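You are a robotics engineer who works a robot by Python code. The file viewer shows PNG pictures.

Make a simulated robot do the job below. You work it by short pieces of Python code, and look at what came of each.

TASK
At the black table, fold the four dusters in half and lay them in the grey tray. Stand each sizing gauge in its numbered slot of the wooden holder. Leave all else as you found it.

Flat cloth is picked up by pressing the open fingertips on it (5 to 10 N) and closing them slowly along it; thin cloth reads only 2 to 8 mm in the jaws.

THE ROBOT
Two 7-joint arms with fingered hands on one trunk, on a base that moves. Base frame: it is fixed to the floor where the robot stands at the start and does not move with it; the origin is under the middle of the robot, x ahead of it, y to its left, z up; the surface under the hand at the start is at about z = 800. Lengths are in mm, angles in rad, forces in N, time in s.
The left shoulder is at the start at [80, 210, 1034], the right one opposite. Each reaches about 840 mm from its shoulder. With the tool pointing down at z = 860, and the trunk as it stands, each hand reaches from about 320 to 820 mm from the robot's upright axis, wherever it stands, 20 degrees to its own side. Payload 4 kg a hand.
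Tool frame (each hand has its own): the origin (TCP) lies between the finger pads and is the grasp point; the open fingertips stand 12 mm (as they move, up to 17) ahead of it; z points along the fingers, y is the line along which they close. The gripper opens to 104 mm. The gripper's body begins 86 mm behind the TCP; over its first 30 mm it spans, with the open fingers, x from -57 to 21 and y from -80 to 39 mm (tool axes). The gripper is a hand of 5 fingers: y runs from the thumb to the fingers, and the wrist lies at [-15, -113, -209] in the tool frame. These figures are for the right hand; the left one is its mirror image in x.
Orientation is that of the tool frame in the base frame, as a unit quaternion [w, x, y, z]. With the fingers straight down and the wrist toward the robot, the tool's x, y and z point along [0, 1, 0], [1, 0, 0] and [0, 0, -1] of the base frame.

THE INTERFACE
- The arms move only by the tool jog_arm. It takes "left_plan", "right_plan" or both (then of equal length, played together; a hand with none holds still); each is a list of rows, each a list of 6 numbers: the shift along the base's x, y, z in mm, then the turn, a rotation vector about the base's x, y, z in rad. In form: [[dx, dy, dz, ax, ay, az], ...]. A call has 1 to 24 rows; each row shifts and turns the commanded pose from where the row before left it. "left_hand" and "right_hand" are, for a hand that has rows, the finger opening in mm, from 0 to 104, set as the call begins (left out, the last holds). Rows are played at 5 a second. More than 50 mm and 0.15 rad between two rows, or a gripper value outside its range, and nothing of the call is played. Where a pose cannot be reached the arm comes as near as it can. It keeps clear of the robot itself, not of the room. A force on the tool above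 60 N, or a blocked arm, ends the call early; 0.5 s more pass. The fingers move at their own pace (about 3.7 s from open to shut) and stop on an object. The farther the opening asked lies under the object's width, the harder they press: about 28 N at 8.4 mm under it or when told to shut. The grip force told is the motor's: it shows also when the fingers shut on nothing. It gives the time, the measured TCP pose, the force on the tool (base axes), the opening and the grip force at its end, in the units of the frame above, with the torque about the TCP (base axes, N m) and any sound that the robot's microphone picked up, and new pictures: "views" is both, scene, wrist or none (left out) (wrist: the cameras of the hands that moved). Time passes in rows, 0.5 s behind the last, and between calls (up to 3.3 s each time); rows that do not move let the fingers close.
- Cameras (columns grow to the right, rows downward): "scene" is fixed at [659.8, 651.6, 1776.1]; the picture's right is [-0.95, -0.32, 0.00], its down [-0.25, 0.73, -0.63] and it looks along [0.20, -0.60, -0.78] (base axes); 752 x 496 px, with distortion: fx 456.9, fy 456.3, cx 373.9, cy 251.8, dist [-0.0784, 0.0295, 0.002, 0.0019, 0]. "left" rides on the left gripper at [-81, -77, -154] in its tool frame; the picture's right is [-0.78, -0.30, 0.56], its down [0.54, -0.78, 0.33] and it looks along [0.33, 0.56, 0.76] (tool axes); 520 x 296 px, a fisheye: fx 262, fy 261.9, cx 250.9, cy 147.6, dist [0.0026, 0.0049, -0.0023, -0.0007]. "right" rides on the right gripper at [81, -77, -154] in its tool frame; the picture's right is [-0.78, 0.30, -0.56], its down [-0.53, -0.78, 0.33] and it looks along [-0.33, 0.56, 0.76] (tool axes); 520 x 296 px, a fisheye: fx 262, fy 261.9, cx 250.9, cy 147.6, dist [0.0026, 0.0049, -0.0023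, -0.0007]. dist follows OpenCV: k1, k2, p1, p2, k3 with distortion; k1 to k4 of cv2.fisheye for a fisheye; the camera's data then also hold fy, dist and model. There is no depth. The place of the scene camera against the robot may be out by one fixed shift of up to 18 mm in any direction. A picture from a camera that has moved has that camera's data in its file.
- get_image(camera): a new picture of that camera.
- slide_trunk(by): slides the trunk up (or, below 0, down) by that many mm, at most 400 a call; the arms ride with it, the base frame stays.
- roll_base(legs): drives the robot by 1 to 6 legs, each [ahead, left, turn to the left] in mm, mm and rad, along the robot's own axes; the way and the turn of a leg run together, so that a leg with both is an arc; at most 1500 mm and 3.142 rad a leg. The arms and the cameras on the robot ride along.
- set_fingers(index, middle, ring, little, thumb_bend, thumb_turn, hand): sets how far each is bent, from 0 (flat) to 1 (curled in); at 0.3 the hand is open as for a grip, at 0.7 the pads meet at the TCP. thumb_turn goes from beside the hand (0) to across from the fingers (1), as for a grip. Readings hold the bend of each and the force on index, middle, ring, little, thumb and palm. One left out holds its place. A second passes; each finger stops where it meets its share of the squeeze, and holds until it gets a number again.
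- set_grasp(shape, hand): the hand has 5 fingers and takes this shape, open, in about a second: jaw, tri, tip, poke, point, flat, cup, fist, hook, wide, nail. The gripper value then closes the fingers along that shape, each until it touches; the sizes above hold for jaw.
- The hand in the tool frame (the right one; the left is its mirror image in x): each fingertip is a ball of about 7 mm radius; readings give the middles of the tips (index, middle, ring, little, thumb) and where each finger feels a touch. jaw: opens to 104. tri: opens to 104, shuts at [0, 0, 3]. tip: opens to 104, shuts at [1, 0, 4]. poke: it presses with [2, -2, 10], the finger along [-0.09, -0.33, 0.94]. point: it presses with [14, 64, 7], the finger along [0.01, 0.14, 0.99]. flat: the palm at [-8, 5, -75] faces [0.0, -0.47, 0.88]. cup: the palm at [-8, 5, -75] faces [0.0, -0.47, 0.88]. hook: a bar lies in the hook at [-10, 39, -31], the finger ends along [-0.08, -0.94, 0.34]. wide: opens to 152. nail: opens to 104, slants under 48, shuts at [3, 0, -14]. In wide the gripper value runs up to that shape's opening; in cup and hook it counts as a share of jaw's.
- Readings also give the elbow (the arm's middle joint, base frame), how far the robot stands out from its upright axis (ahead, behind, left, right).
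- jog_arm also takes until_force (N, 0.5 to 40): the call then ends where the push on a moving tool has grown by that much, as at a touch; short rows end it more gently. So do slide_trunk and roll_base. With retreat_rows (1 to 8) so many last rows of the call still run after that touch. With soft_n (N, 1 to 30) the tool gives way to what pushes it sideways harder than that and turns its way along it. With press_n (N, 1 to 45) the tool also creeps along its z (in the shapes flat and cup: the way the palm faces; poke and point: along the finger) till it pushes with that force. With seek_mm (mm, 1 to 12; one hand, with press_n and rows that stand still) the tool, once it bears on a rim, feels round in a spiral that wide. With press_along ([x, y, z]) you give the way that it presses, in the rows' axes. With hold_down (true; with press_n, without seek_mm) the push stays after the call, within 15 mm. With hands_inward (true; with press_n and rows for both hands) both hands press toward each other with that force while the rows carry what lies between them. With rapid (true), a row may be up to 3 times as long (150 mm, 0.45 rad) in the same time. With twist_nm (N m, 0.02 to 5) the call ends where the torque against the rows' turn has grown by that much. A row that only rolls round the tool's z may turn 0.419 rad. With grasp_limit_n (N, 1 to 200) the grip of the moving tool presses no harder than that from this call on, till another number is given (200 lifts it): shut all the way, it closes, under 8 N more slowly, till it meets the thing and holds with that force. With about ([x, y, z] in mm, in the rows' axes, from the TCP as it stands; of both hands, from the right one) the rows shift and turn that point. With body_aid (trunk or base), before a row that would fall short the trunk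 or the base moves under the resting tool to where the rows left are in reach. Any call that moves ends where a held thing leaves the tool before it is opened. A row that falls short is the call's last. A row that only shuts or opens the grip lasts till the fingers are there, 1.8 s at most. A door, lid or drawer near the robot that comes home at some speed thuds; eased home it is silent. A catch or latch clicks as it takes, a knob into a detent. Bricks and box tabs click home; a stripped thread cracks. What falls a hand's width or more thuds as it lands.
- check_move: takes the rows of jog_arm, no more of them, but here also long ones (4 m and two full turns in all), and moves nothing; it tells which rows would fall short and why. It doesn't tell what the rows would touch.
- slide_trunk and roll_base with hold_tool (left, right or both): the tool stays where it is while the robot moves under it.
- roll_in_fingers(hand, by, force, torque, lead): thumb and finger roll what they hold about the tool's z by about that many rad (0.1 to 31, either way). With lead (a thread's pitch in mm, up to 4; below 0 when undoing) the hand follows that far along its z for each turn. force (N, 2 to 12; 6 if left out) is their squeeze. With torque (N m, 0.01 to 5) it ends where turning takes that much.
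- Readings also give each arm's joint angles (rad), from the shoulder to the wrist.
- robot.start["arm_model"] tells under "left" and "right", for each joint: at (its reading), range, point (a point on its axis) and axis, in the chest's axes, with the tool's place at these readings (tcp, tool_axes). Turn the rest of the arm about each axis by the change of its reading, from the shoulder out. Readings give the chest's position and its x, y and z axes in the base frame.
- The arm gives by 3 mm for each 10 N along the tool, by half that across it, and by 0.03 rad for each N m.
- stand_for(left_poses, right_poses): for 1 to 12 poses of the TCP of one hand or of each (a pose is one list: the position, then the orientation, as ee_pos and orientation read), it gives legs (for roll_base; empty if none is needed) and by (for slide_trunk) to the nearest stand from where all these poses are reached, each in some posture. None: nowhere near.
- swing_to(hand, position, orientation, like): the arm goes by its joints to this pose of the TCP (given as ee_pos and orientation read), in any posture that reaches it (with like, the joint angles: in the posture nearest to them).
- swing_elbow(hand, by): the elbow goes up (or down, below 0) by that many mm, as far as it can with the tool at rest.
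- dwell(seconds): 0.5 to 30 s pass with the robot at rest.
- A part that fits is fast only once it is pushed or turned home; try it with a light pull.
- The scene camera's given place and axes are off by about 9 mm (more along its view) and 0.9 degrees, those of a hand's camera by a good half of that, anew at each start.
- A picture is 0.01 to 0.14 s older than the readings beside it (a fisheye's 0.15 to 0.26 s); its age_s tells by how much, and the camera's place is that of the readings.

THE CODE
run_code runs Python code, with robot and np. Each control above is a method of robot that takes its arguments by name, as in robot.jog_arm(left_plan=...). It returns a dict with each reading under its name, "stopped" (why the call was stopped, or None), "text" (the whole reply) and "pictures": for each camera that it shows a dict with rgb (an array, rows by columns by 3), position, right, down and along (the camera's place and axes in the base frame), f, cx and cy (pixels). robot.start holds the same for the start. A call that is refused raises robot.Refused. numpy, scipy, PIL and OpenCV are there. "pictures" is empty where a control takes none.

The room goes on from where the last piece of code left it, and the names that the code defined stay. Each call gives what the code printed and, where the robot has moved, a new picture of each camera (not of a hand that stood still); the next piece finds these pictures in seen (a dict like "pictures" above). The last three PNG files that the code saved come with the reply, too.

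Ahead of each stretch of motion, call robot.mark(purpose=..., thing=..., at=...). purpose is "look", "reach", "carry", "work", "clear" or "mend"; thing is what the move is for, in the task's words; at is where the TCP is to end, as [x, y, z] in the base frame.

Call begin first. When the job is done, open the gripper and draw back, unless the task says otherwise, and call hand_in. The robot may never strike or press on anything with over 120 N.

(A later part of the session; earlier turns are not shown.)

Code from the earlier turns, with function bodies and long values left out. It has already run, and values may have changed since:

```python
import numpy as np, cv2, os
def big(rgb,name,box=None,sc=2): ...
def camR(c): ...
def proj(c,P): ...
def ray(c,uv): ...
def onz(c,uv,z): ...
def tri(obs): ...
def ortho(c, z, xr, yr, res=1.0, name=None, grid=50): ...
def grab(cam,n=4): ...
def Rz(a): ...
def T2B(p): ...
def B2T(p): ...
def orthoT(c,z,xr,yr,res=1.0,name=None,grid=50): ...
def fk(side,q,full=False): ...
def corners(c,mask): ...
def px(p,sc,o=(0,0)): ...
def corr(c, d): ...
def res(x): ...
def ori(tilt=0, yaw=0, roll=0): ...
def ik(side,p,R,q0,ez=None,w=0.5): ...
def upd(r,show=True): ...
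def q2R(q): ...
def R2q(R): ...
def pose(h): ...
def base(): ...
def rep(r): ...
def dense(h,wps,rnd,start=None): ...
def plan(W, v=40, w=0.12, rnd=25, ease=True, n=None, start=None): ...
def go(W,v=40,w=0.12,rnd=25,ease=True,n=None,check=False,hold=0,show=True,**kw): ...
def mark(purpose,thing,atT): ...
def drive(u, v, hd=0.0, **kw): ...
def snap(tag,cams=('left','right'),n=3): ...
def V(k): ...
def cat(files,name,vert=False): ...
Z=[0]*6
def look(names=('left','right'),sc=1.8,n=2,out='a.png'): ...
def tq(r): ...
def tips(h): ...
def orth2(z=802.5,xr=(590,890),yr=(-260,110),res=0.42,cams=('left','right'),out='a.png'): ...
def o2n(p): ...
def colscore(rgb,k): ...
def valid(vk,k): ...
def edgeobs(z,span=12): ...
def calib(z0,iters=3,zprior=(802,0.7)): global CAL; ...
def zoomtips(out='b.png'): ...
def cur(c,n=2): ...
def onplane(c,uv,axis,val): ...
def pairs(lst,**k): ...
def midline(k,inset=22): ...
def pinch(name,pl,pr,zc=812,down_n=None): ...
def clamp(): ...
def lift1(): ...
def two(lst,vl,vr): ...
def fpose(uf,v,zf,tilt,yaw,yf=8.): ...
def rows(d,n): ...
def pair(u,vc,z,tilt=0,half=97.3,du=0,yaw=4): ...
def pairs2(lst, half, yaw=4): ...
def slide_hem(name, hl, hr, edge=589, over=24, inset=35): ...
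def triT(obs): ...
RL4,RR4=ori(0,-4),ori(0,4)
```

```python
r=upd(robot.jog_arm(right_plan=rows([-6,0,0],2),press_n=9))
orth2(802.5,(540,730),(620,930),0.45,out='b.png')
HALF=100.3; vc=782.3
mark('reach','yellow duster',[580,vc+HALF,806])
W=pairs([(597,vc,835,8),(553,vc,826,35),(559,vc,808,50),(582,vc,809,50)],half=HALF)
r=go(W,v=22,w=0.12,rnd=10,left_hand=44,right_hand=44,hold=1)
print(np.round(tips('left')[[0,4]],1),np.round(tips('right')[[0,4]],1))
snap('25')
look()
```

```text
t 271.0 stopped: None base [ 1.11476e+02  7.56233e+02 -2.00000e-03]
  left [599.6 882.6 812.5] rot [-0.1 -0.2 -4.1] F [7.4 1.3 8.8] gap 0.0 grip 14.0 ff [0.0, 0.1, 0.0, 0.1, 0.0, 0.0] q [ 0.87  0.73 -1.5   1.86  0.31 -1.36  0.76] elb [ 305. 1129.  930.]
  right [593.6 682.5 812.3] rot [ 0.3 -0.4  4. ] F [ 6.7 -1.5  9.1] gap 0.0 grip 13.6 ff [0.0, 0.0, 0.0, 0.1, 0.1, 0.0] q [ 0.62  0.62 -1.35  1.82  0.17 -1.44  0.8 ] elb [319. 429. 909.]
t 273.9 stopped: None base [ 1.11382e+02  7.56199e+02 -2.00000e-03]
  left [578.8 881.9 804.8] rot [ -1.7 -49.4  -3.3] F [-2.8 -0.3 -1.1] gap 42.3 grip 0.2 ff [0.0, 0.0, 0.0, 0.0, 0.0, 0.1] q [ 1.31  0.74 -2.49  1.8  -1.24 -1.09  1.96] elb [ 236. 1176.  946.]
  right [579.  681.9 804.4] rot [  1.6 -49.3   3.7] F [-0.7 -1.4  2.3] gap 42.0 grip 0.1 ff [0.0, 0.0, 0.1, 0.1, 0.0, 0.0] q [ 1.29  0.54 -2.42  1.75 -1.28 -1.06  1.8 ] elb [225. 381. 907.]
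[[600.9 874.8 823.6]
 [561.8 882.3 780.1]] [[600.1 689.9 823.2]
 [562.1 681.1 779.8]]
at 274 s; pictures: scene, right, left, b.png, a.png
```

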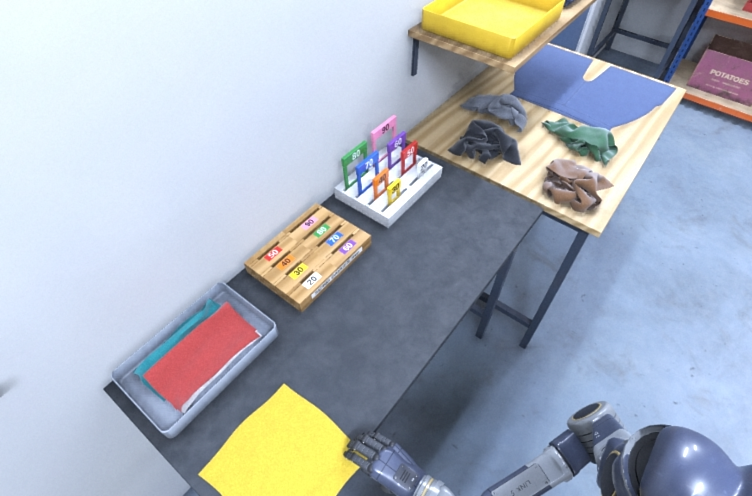

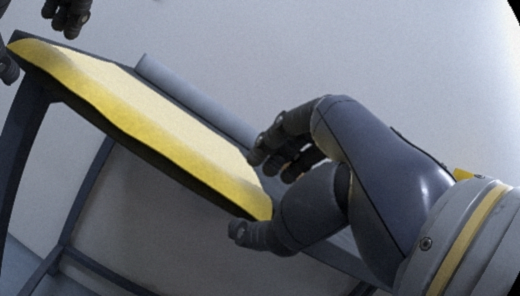

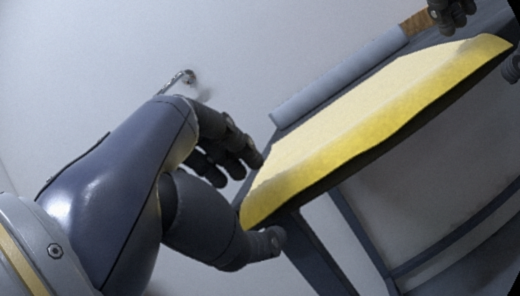

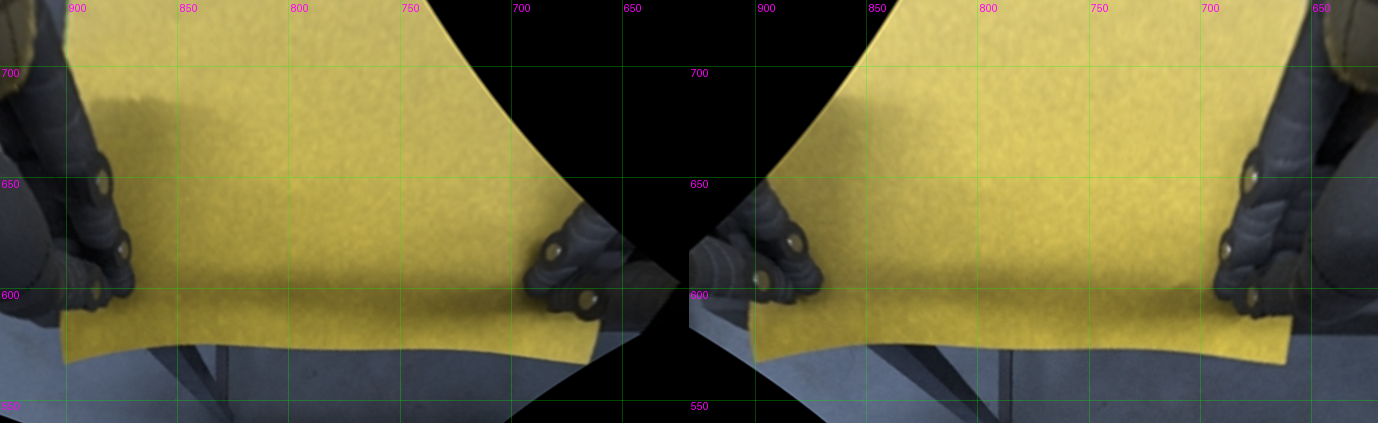

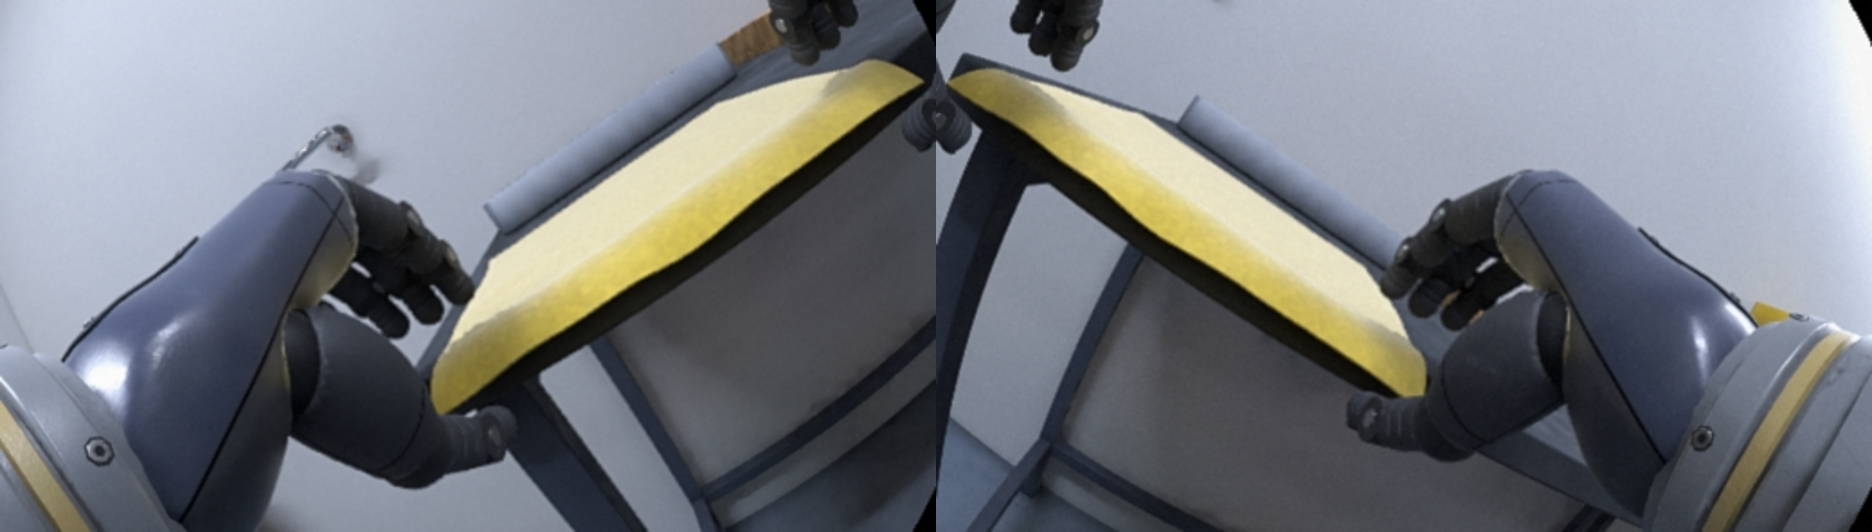

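```python
cl,cr=V('L25'),V('R25')
zoomtips('b.png')
print(triT([(cl,px((441,416),1.8)),(cr,px((947-936,82),1.8))]))
print(triT([(cl,px((923,82),1.8)),(cr,px((1426-936,407),1.8))]))
# draw candidate points
for c,v in((cl,882),(cr,682)):
    print([ (u,z,np.round(proj(c,T2B([u,v,z]))[0]*1.8)) for u,z in[(574,793),(574,790),(574,787),(578,787)]])
```

```text
(array([561.1, 896.5, 793.2]), [array([-0.1, -0.4]), array([-0.3,  0.2])])
(array([575.9, 652.7, 788.1]), [array([-1. , -2.1]), array([-1.5,  1.7])])
[(574, 793, array([477., 382.])), (574, 790, array([482., 388.])), (574, 787, array([486., 394.])), (578, 787, array([487., 389.]))]
[(574, 793, array([440., 372.])), (574, 790, array([436., 377.])), (574, 787, array([432., 383.])), (578, 787, array([430., 379.]))]
at 274 s; pictures: b.png
```

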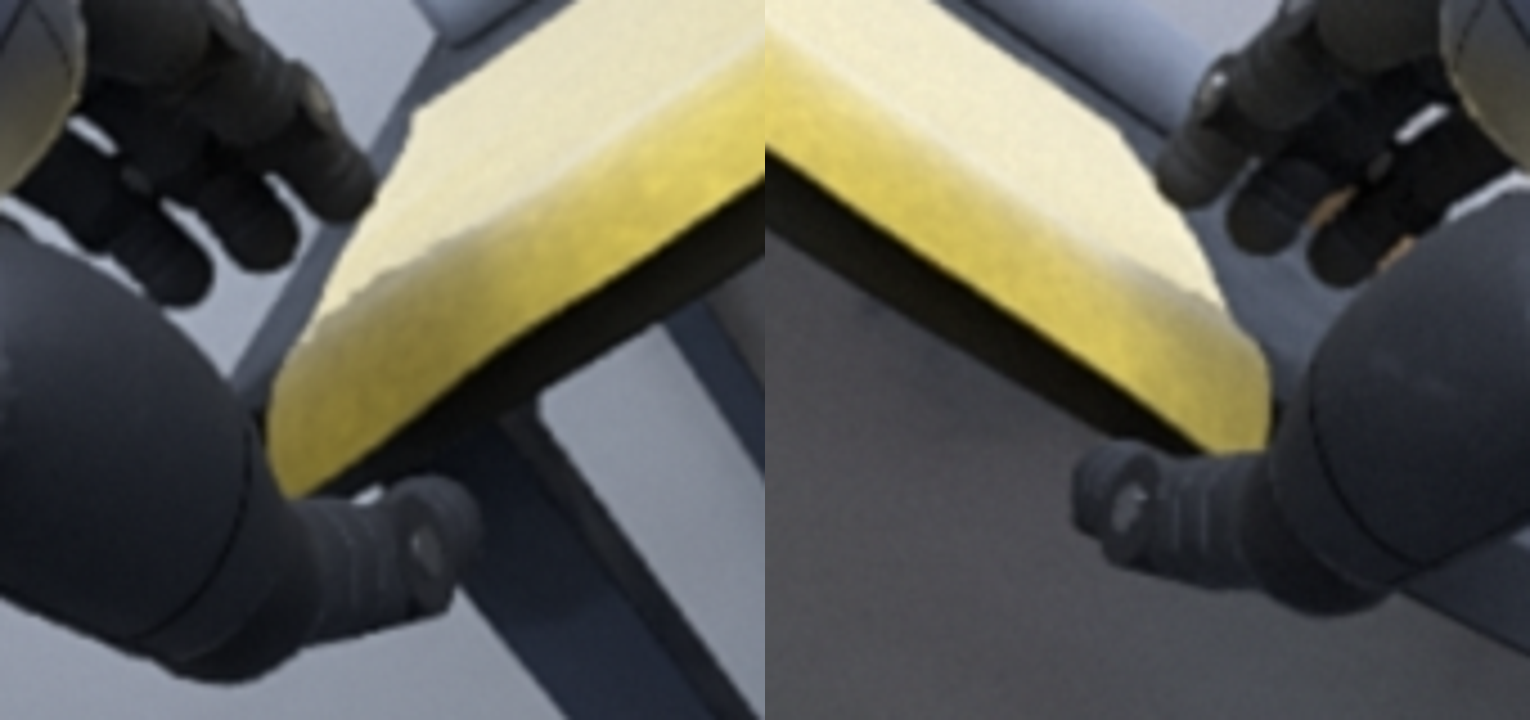

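```python
mark('reach','yellow duster',[583,vc+HALF,808])
r=upd(robot.jog_arm(left_plan=rows([7,0,-3],1)+rows([11.5,0,0],2),right_plan=rows([7,0,-3],1)+rows([10.5,0,0],2)))
print(np.round(tips('left')[[0,4]],1),np.round(tips('right')[[0,4]],1))
r=upd(robot.jog_arm(left_plan=rows([-14,0,6],7)+[Z]*3,right_plan=rows([-13.5,0,6],7)+[Z]*3,left_hand=0,right_hand=0,grasp_limit_n=16))
print(np.round(tips('left')[[0,4]],1),np.round(tips('right')[[0,4]],1))
zoomtips()
```

```text
t 274.9 stopped: None base [ 1.11382e+02  7.56199e+02 -2.00000e-03]
  left [597.4 882.2 801.7] rot [ -1.7 -49.4  -3.3] F [-2.9  1.2 -1.4] gap 42.3 grip 0.0 ff [0.0, 0.0, 0.0, 0.1, 0.1, 0.0] q [ 1.27  0.73 -2.41  1.75 -1.22 -1.04  1.96] elb [ 241. 1171.  942.]
  right [596.4 682.6 801.5] rot [  1.5 -49.2   3.7] F [-2.1  0.2  1. ] gap 42.0 grip 0.1 ff [0.0, 0.0, 0.1, 0.0, 0.1, 0.1] q [ 1.27  0.51 -2.34  1.71 -1.27 -0.99  1.79] elb [224. 390. 900.]
[[619.5 875.1 820.5]
 [580.4 882.6 777. ]] [[617.5 690.6 820.3]
 [579.4 681.8 776.9]]
t 277.2 stopped: None base [ 1.11476e+02  7.56233e+02 -2.00000e-03]
  left [583.1 882.3 808.7] rot [ -1.6 -49.5  -3.3] F [-0.2  0.  -1.7] gap 0.0 grip 16.6 ff [0.1, 0.0, 0.0, 0.0, 0.0, 0.0] q [ 1.3   0.75 -2.46  1.8  -1.22 -1.08  1.94] elb [ 237. 1176.  946.]
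  right [583.1 682.7 809. ] rot [  1.4 -49.5   3.7] F [ 1.4 -0.9  4.1] gap 0.0 grip 15.9 ff [0.0, 0.0, 0.0, 0.0, 0.1, 0.0] q [ 1.29  0.53 -2.4   1.75 -1.27 -1.04  1.78] elb [223. 384. 904.]
[[587.5 872.8 808.8]
 [582.4 883.4 801.5]] [[591.3 689.4 811.2]
 [580.8 681.9 801. ]]
at 277 s; pictures: scene, right, left, b.png
```

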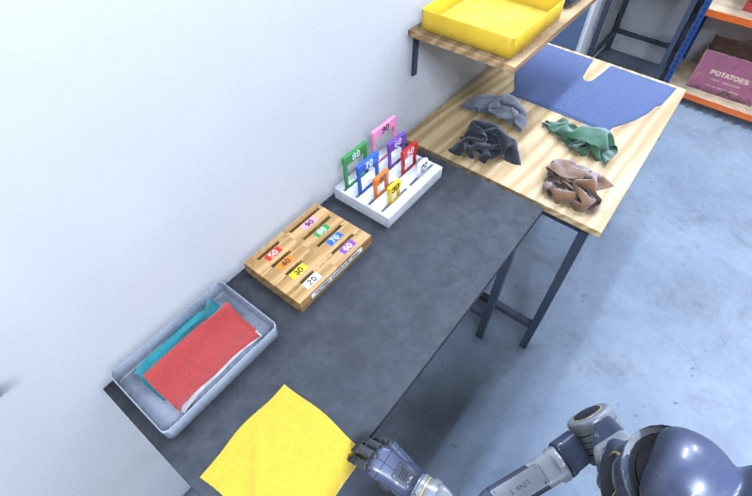

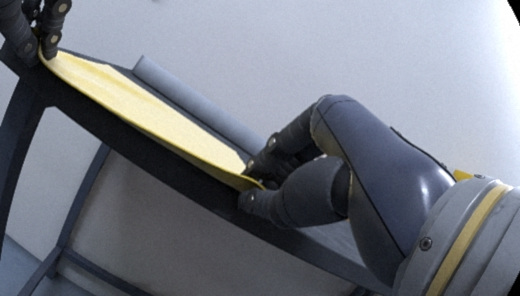

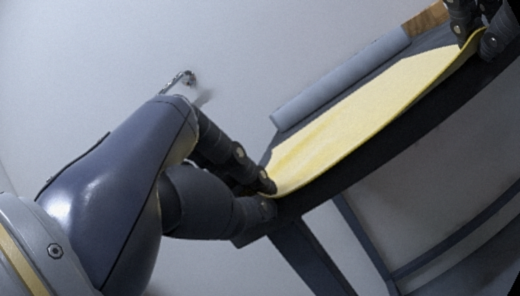

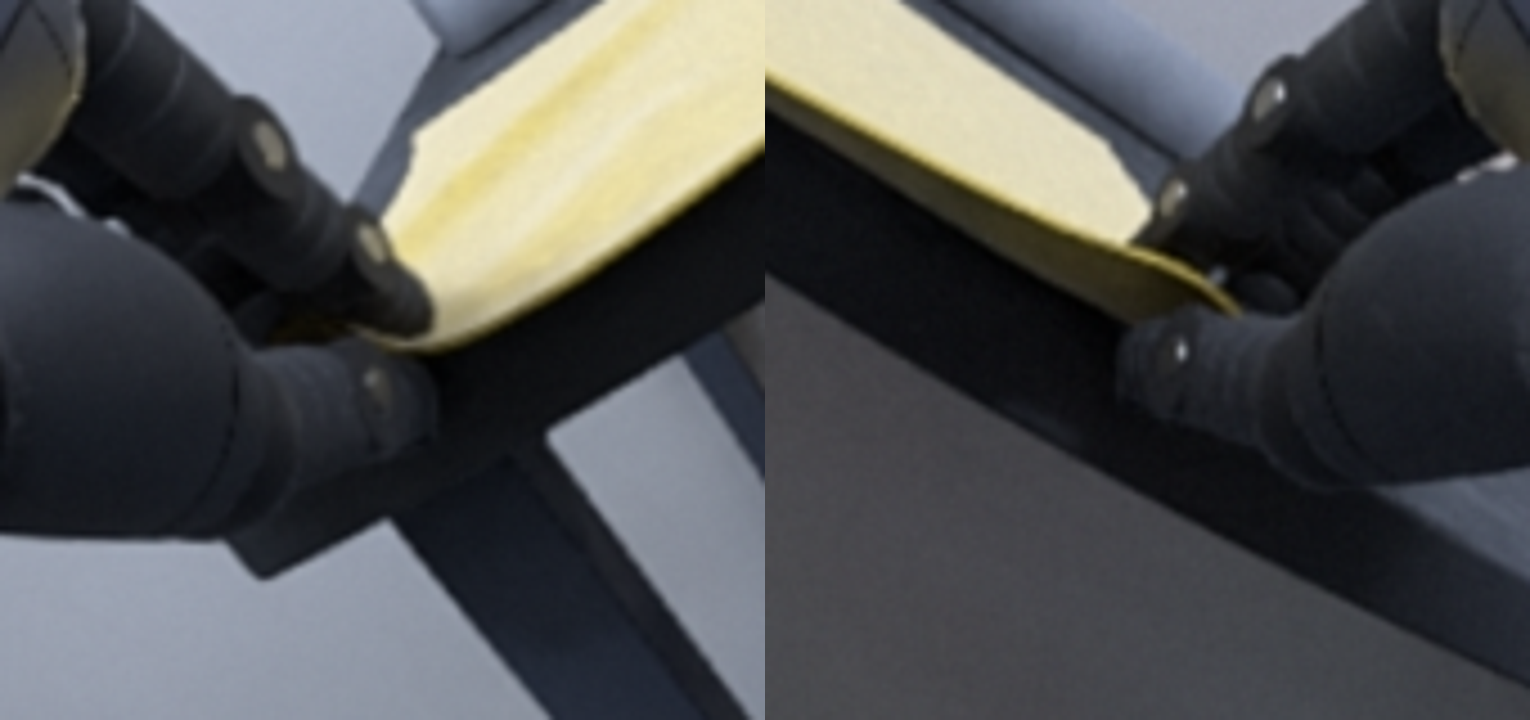

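```python
pl_,pr_=pose('left')[0],pose('right')[0]; HALF=(pl_[1]-pr_[1])/2; vc=(pl_[1]+pr_[1])/2; print(HALF,vc)
mark('work','yellow duster',[655,vc+HALF,1110])
r=go(pairs([(586,vc,830,46),(602,vc,862,40),(617,vc,895,38)],half=HALF),v=22,rnd=12)
print(np.round(tips('left')[[0,1,4]],1),np.round(tips('right')[[0,1,4]],1))
look(); zoomtips()
```

```text
99.82315572428979 782.5158033684173
t 279.2 stopped: None base [ 1.11382e+02  7.56199e+02 -2.00000e-03]
  left [616.9 881.8 894.6] rot [ -1.3 -37.5  -4.3] F [-0.4  0.1 -1.5] gap 0.0 grip 15.9 ff [0.0, 0.0, 0.1, 0.2, 0.0, 0.0] q [ 1.13  0.87 -2.01  2.08 -0.48 -1.05  1.38] elb [ 275. 1187.  970.]
  right [616.4 683.6 893.6] rot [  1.6 -37.9   4. ] F [1.  1.4 1.3] gap 0.0 grip 16.0 ff [0.0, 0.0, 0.0, 0.0, 0.0, 0.0] q [ 1.08  0.42 -1.84  2.02 -0.6  -1.01  1.01] elb [236. 423. 884.]
[[621.9 879.3 892.9]
 [626.  892.5 894. ]
 [615.9 888.2 890.5]] [[624.8 691.2 894.5]
 [622.4 672.  891.5]
 [614.  684.7 887.3]]
at 280 s; pictures: scene, right, left, a.png, b.png
```

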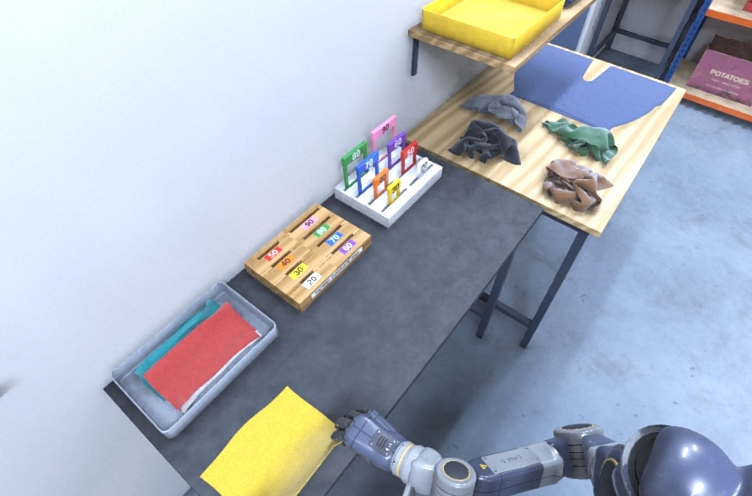

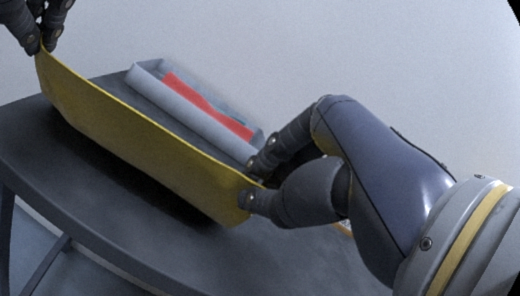

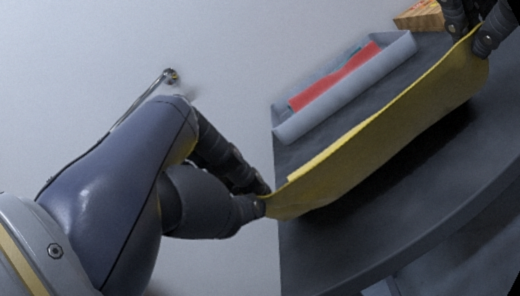

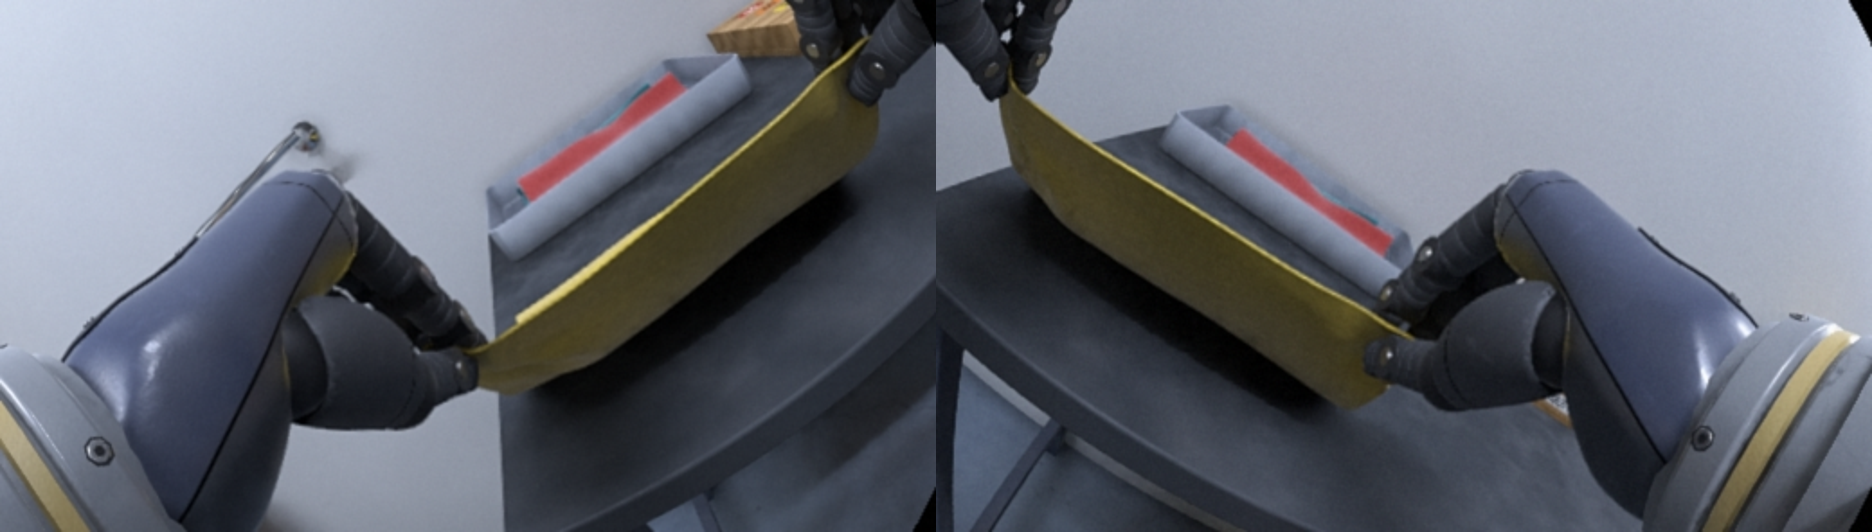

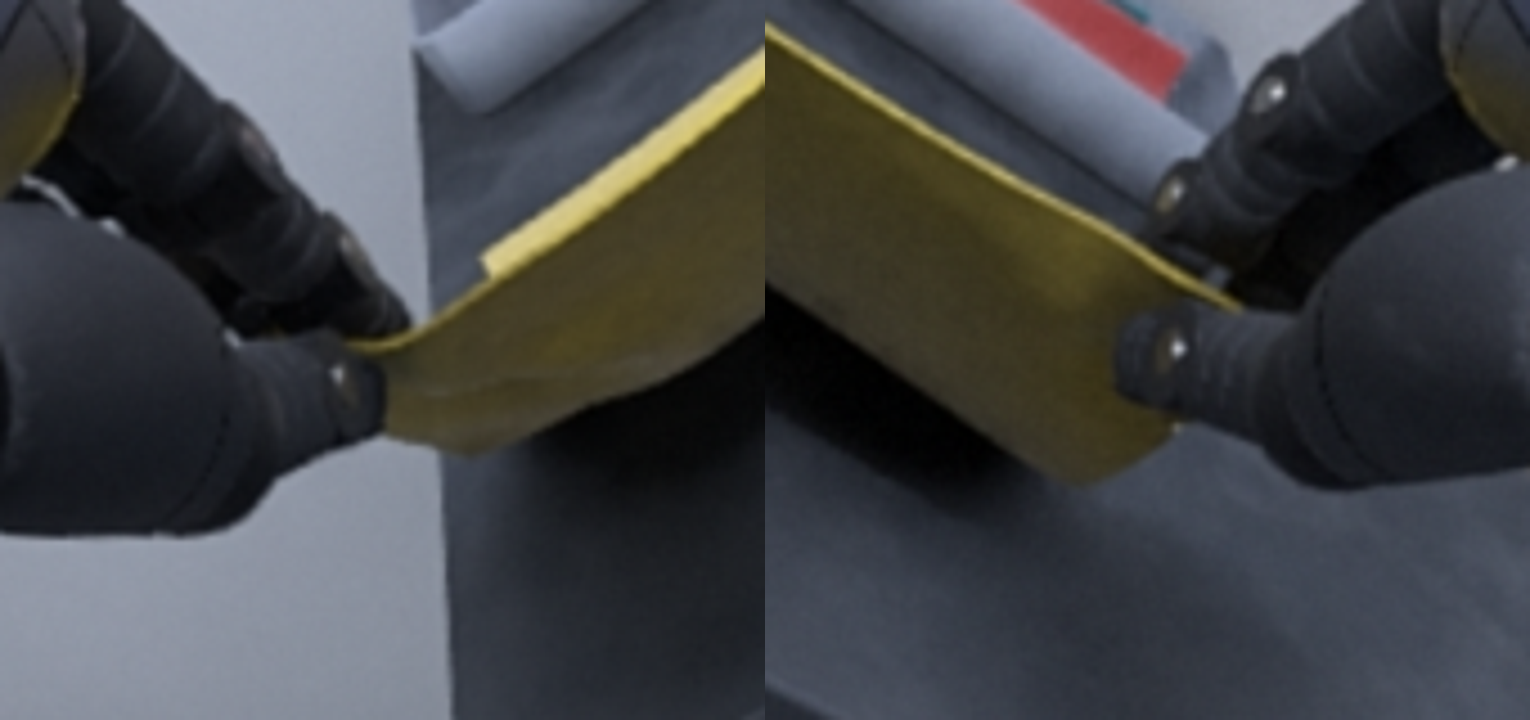

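```python
r=go(pairs([(640,vc,955,34),(655,vc,1115,25)],half=HALF),v=34,rnd=20)
mark('carry','yellow duster',[875,731+HALF,1115])
r=drive(330,705)
r=upd(robot.dwell(seconds=0.5),False)
snap('26')
look()
```

```text
t 282.0 stopped: None base [ 1.11382e+02  7.56199e+02 -2.00000e-03]
  left [ 654.4  881.8 1115. ] rot [ -1.2 -25.4  -3.9] F [ 0.2 -2.7 -3. ] gap 0.0 grip 16.0 ff [0.0, 0.1, 0.0, 0.0, 0.0, 0.0] q [ 0.7   1.47 -1.07  1.99  0.7  -1.52  0.98] elb [ 407. 1171. 1116.]
  right [ 655.4  683.  1115.3] rot [  0.8 -25.    4.2] F [-0.6  1.8 -0.5] gap 0.0 grip 15.6 ff [0.0, 0.0, 0.1, 0.1, 0.0, 0.0] q [ 0.29  1.2  -0.79  1.93  0.33 -1.78  0.73] elb [ 450.  453. 1034.]
t 284.4 stopped: None base [3.29369e+02 7.06668e+02 1.00000e-03]
  left [ 872.6  831.4 1114.9] rot [ -1.2 -25.3  -3.9] F [-0.3 -2.6  0.1] gap 0.0 grip 16.0 ff [0.0, 0.0, 0.1, 0.1, 0.0, 0.0] q [ 0.7   1.47 -1.07  1.99  0.7  -1.52  0.98] elb [ 624. 1120. 1116.]
  right [ 873.5  632.4 1114.7] rot [  0.8 -24.8   4.3] F [-1.3  2.1  1.5] gap 0.0 grip 16.4 ff [0.0, 0.0, 0.0, 0.0, 0.0, 0.1] q [ 0.29  1.2  -0.79  1.93  0.33 -1.78  0.73] elb [ 667.  404. 1034.]
at 286 s; pictures: scene, right, left, a.png
```

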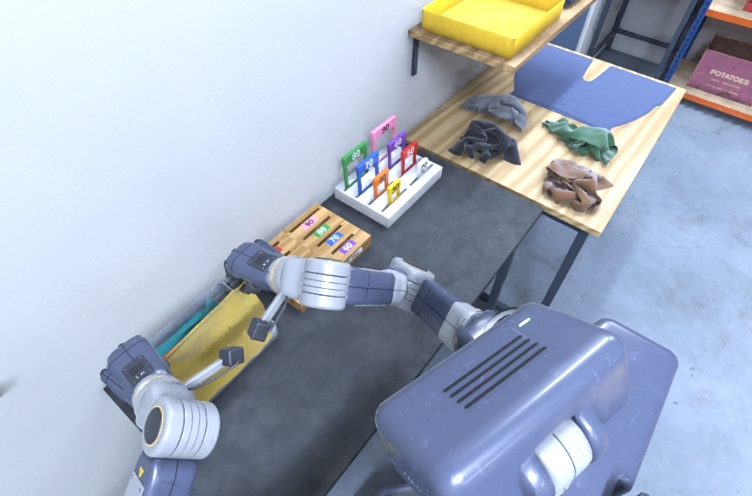

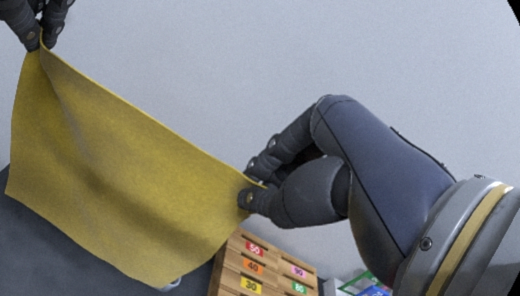

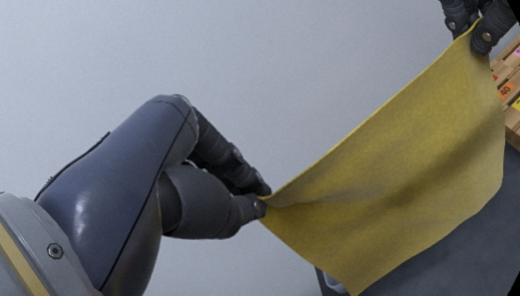

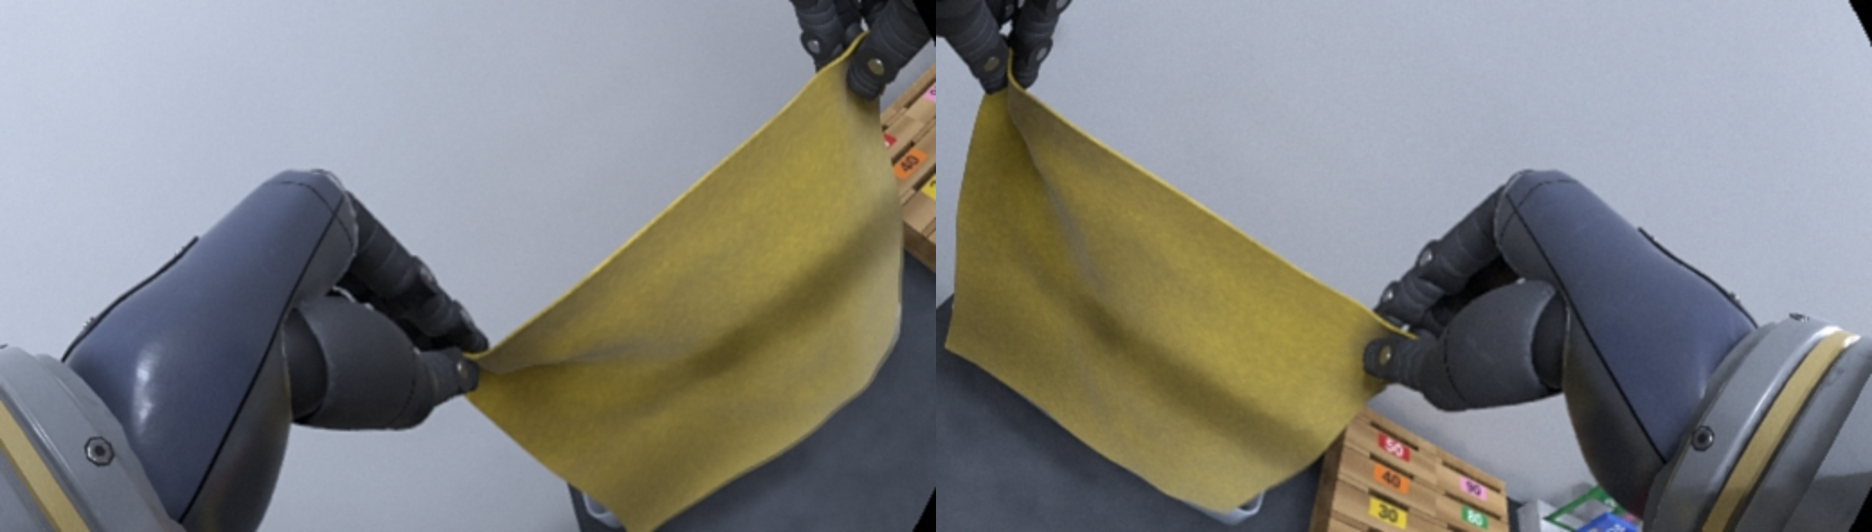

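```python
cl,cr=V('L26'),V('R26')
print(triT([(cl,px((638,545),1.8)),(cr,px((946-936,346),1.8))]))
print(triT([(cl,px((899,338),1.8)),(cr,px((1226-936,513),1.8))]))
print(triT([(cl,px((899,305),1.8)),(cr,px((1226-936,513),1.8))]))
def edgetri(cA,ptsA,cB,polyB):
    # for each point in A find the point on polyline B that meets its ray best
    polyB=np.array(polyB,float); t=np.linspace(0,len(polyB)-1,400); PB=np.c_[np.interp(t,range(len(polyB)),polyB[:,0]),np.interp(t,range(len(polyB)),polyB[:,1])]
    for p in ptsA:
        best=min(((np.abs(np.array(tri([(cA,np.array(p)),(cB,q)])[1])).sum(),i) for i,q in enumerate(PB)))
        print(triT([(cA,p),(cB,PB[best[1]])]))
big(cl['rgb'],'_1.png',(330,130,520,296),4); big(cr['rgb'],'_2.png',(0,130,220,296),4); cat(['_1.png','_2.png'],'a.png')
big(grab('scene',3)['rgb'],'b.png',(90,230,330,450),4)
```

```text
(array([858.6, 848.6, 895.6]), [array([-0.2, -3. ]), array([-2.4,  1.7])])
(array([882.8, 606.6, 879.9]), [array([-0.7, -2. ]), array([-1.3,  1.4])])
(array([858.8, 626.5, 952.7]), [array([3.5, 4.4]), array([ 2.1, -5.1])])
at 287 s; pictures: a.png, b.png
```

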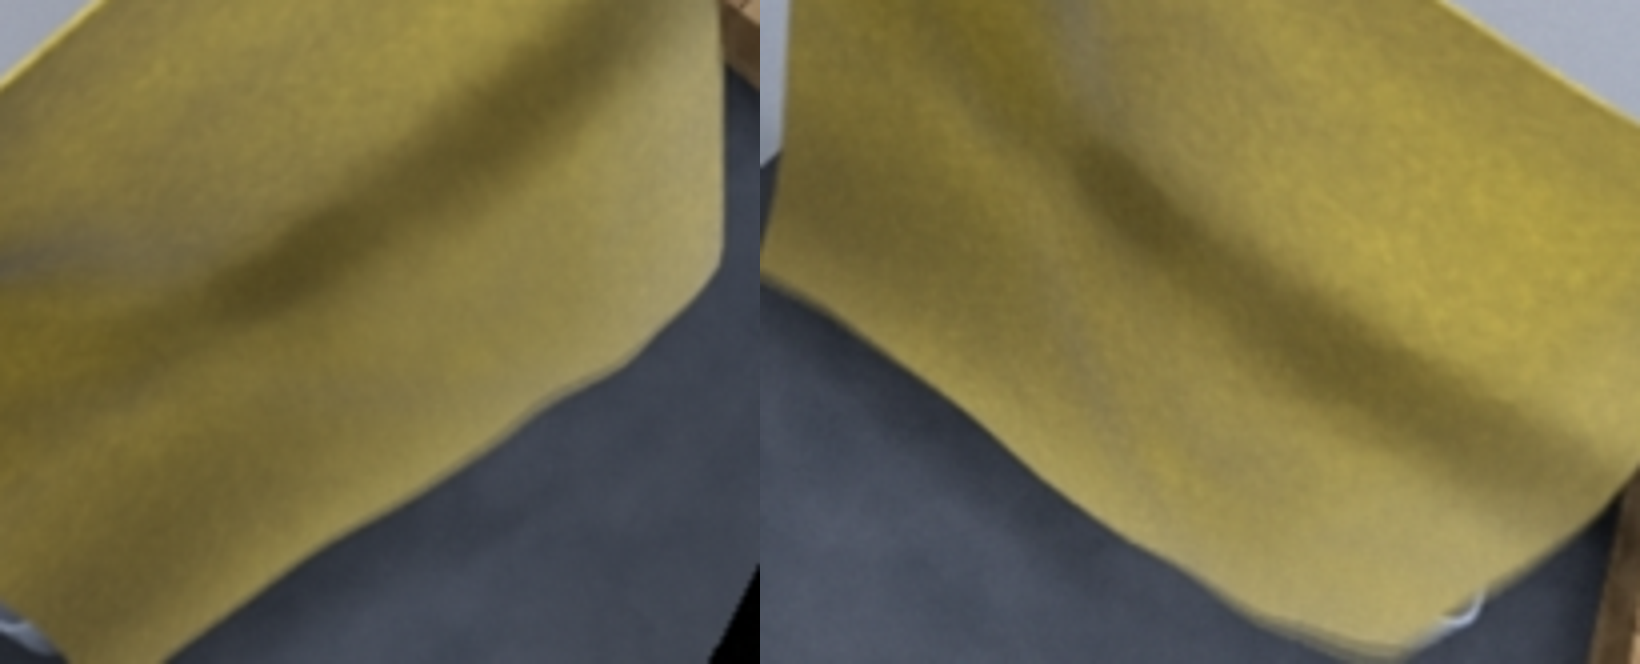

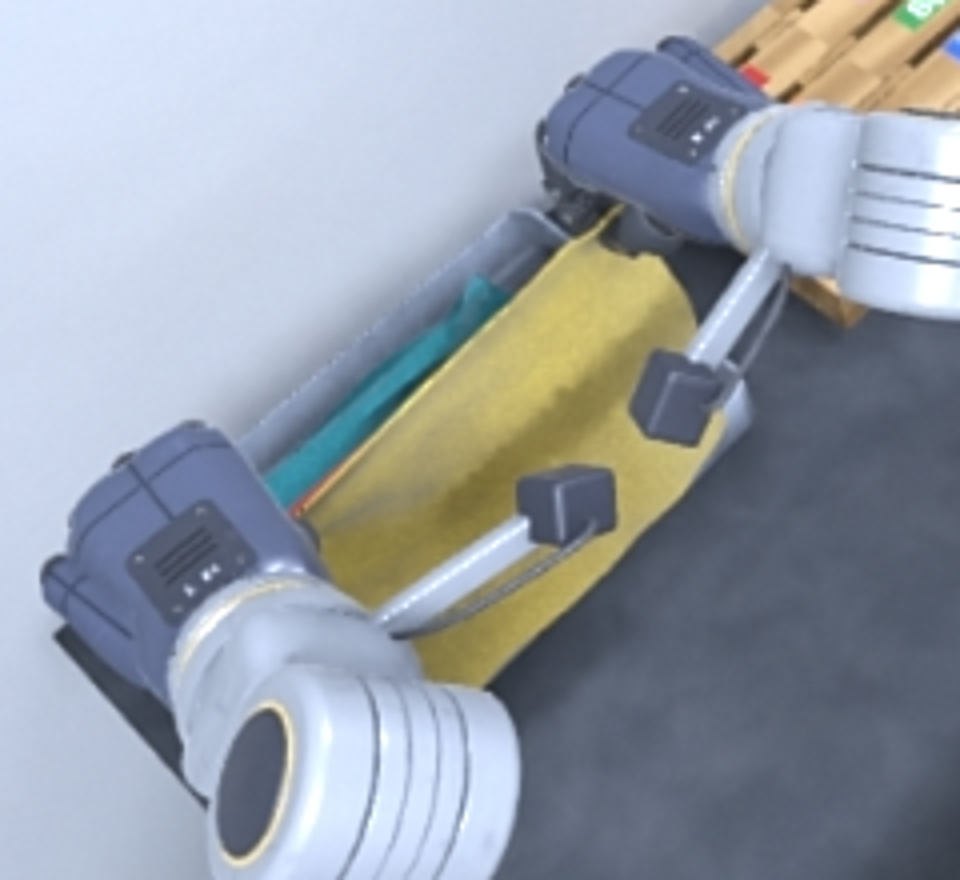

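```python
HALF=97.5; vc=729
mark('carry','yellow duster',[956,vc+HALF,1070])
r=go(pairs2([(954,vc,1112,25,2),(955,vc,1070,25,2)],HALF),v=16,rnd=14,hold=2)
snap('27')
look()
orthoT(cur('scene',4),822,(880,1140),(540,920),0.5,'b.png')
```

```text
t 289.7 stopped: None base [3.29403e+02 7.06574e+02 1.00000e-03]
  left [ 956.9  827.4 1070. ] rot [ -1.1 -25.   -4.2] F [-1.2 -0.4  1.3] gap 0.0 grip 15.9 ff [0.0, 0.0, 0.0, 0.0, 0.0, 0.0] q [ 0.62  1.38 -1.18  1.71  0.58 -1.27  0.89] elb [ 635. 1100. 1091.]
  right [ 953.3  631.3 1070. ] rot [  0.7 -25.    4.2] F [-1.4 -0.6  1.7] gap 0.0 grip 16.0 ff [0.0, 0.1, 0.0, 0.0, 0.0, 0.1] q [ 0.29  1.12 -0.84  1.67  0.26 -1.48  0.67] elb [ 657.  403. 1013.]
at 290 s; pictures: scene, right, left, a.png, b.png
```

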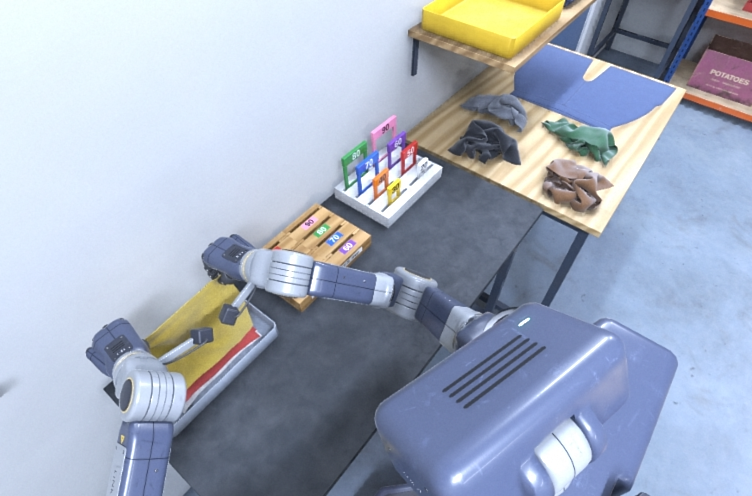

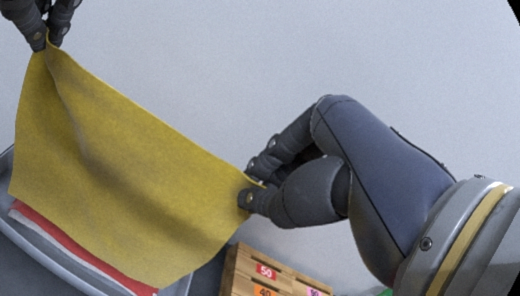

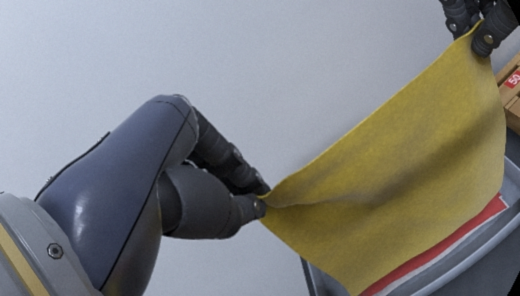

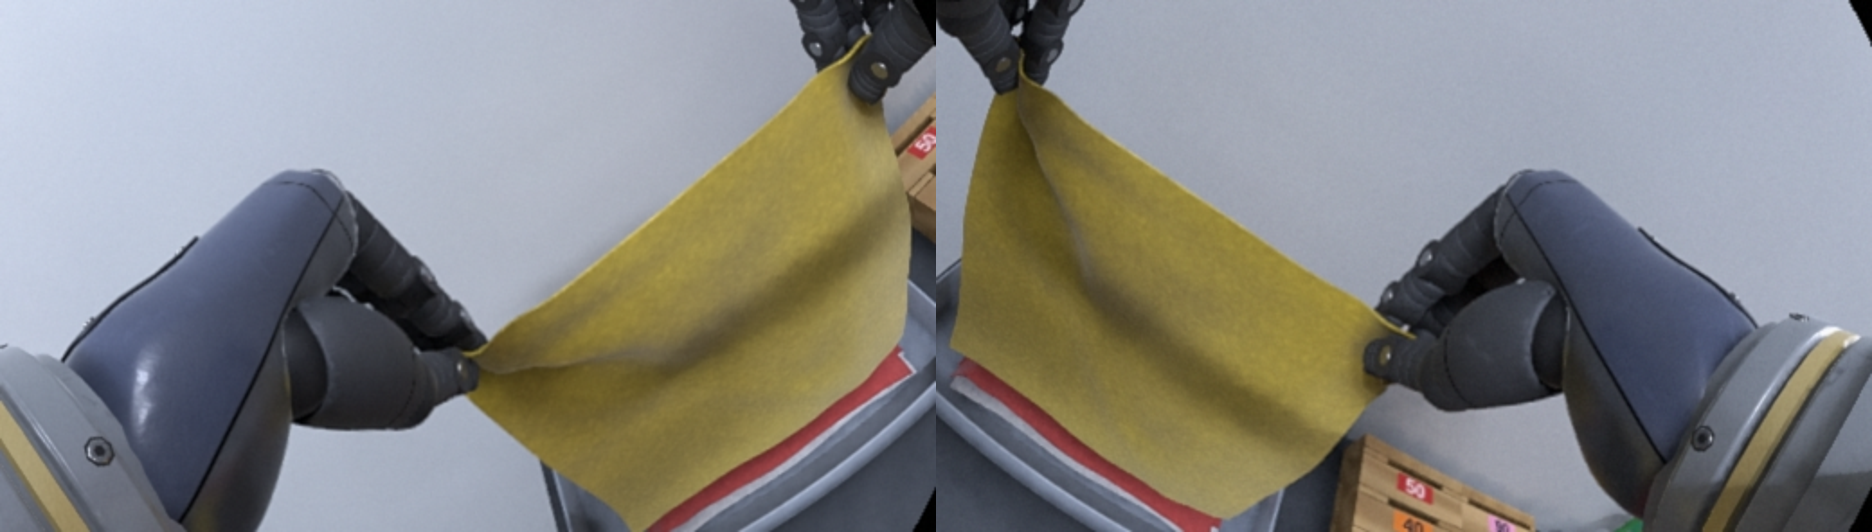

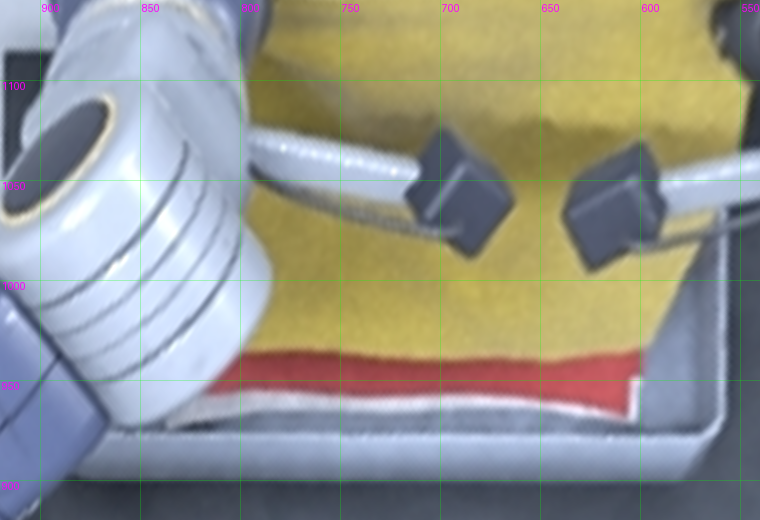

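```python
mark('work','yellow duster',[1020,vc+99,880])
HALF=99.3
r=go(pairs([(949,vc,1060,25),(960,vc,1049,25),(999,vc,1034,25),(1090,vc,942,25)],half=HALF),v=22,rnd=9)
snap('28')
orthoT(cur('scene',4),822,(880,1140),(540,920),0.5,'b.png')
look()
```

```text
t 292.6 stopped: None base [3.29369e+02 7.06668e+02 1.00000e-03]
  left [1090.1  827.5  941.3] rot [ -0.8 -25.   -3.9] F [-1.8  0.7  3. ] gap 0.0 grip 16.1 ff [0.0, 0.1, 0.1, 0.1, 0.0, 0.0] q [ 0.39  1.24 -1.28  1.07  0.43 -0.77  0.82] elb [ 661. 1040. 1052.]
  right [1089.8  630.2  941.7] rot [  1.3 -25.    3.7] F [ 0.1 -0.2 -0.7] gap 0.0 grip 16.0 ff [0.1, 0.1, 0.0, 0.1, 0.0, 0.0] q [ 0.17  1.07 -0.87  1.02  0.18 -0.87  0.65] elb [ 660.  436. 1001.]
at 293 s; pictures: scene, right, left, b.png, a.png
```

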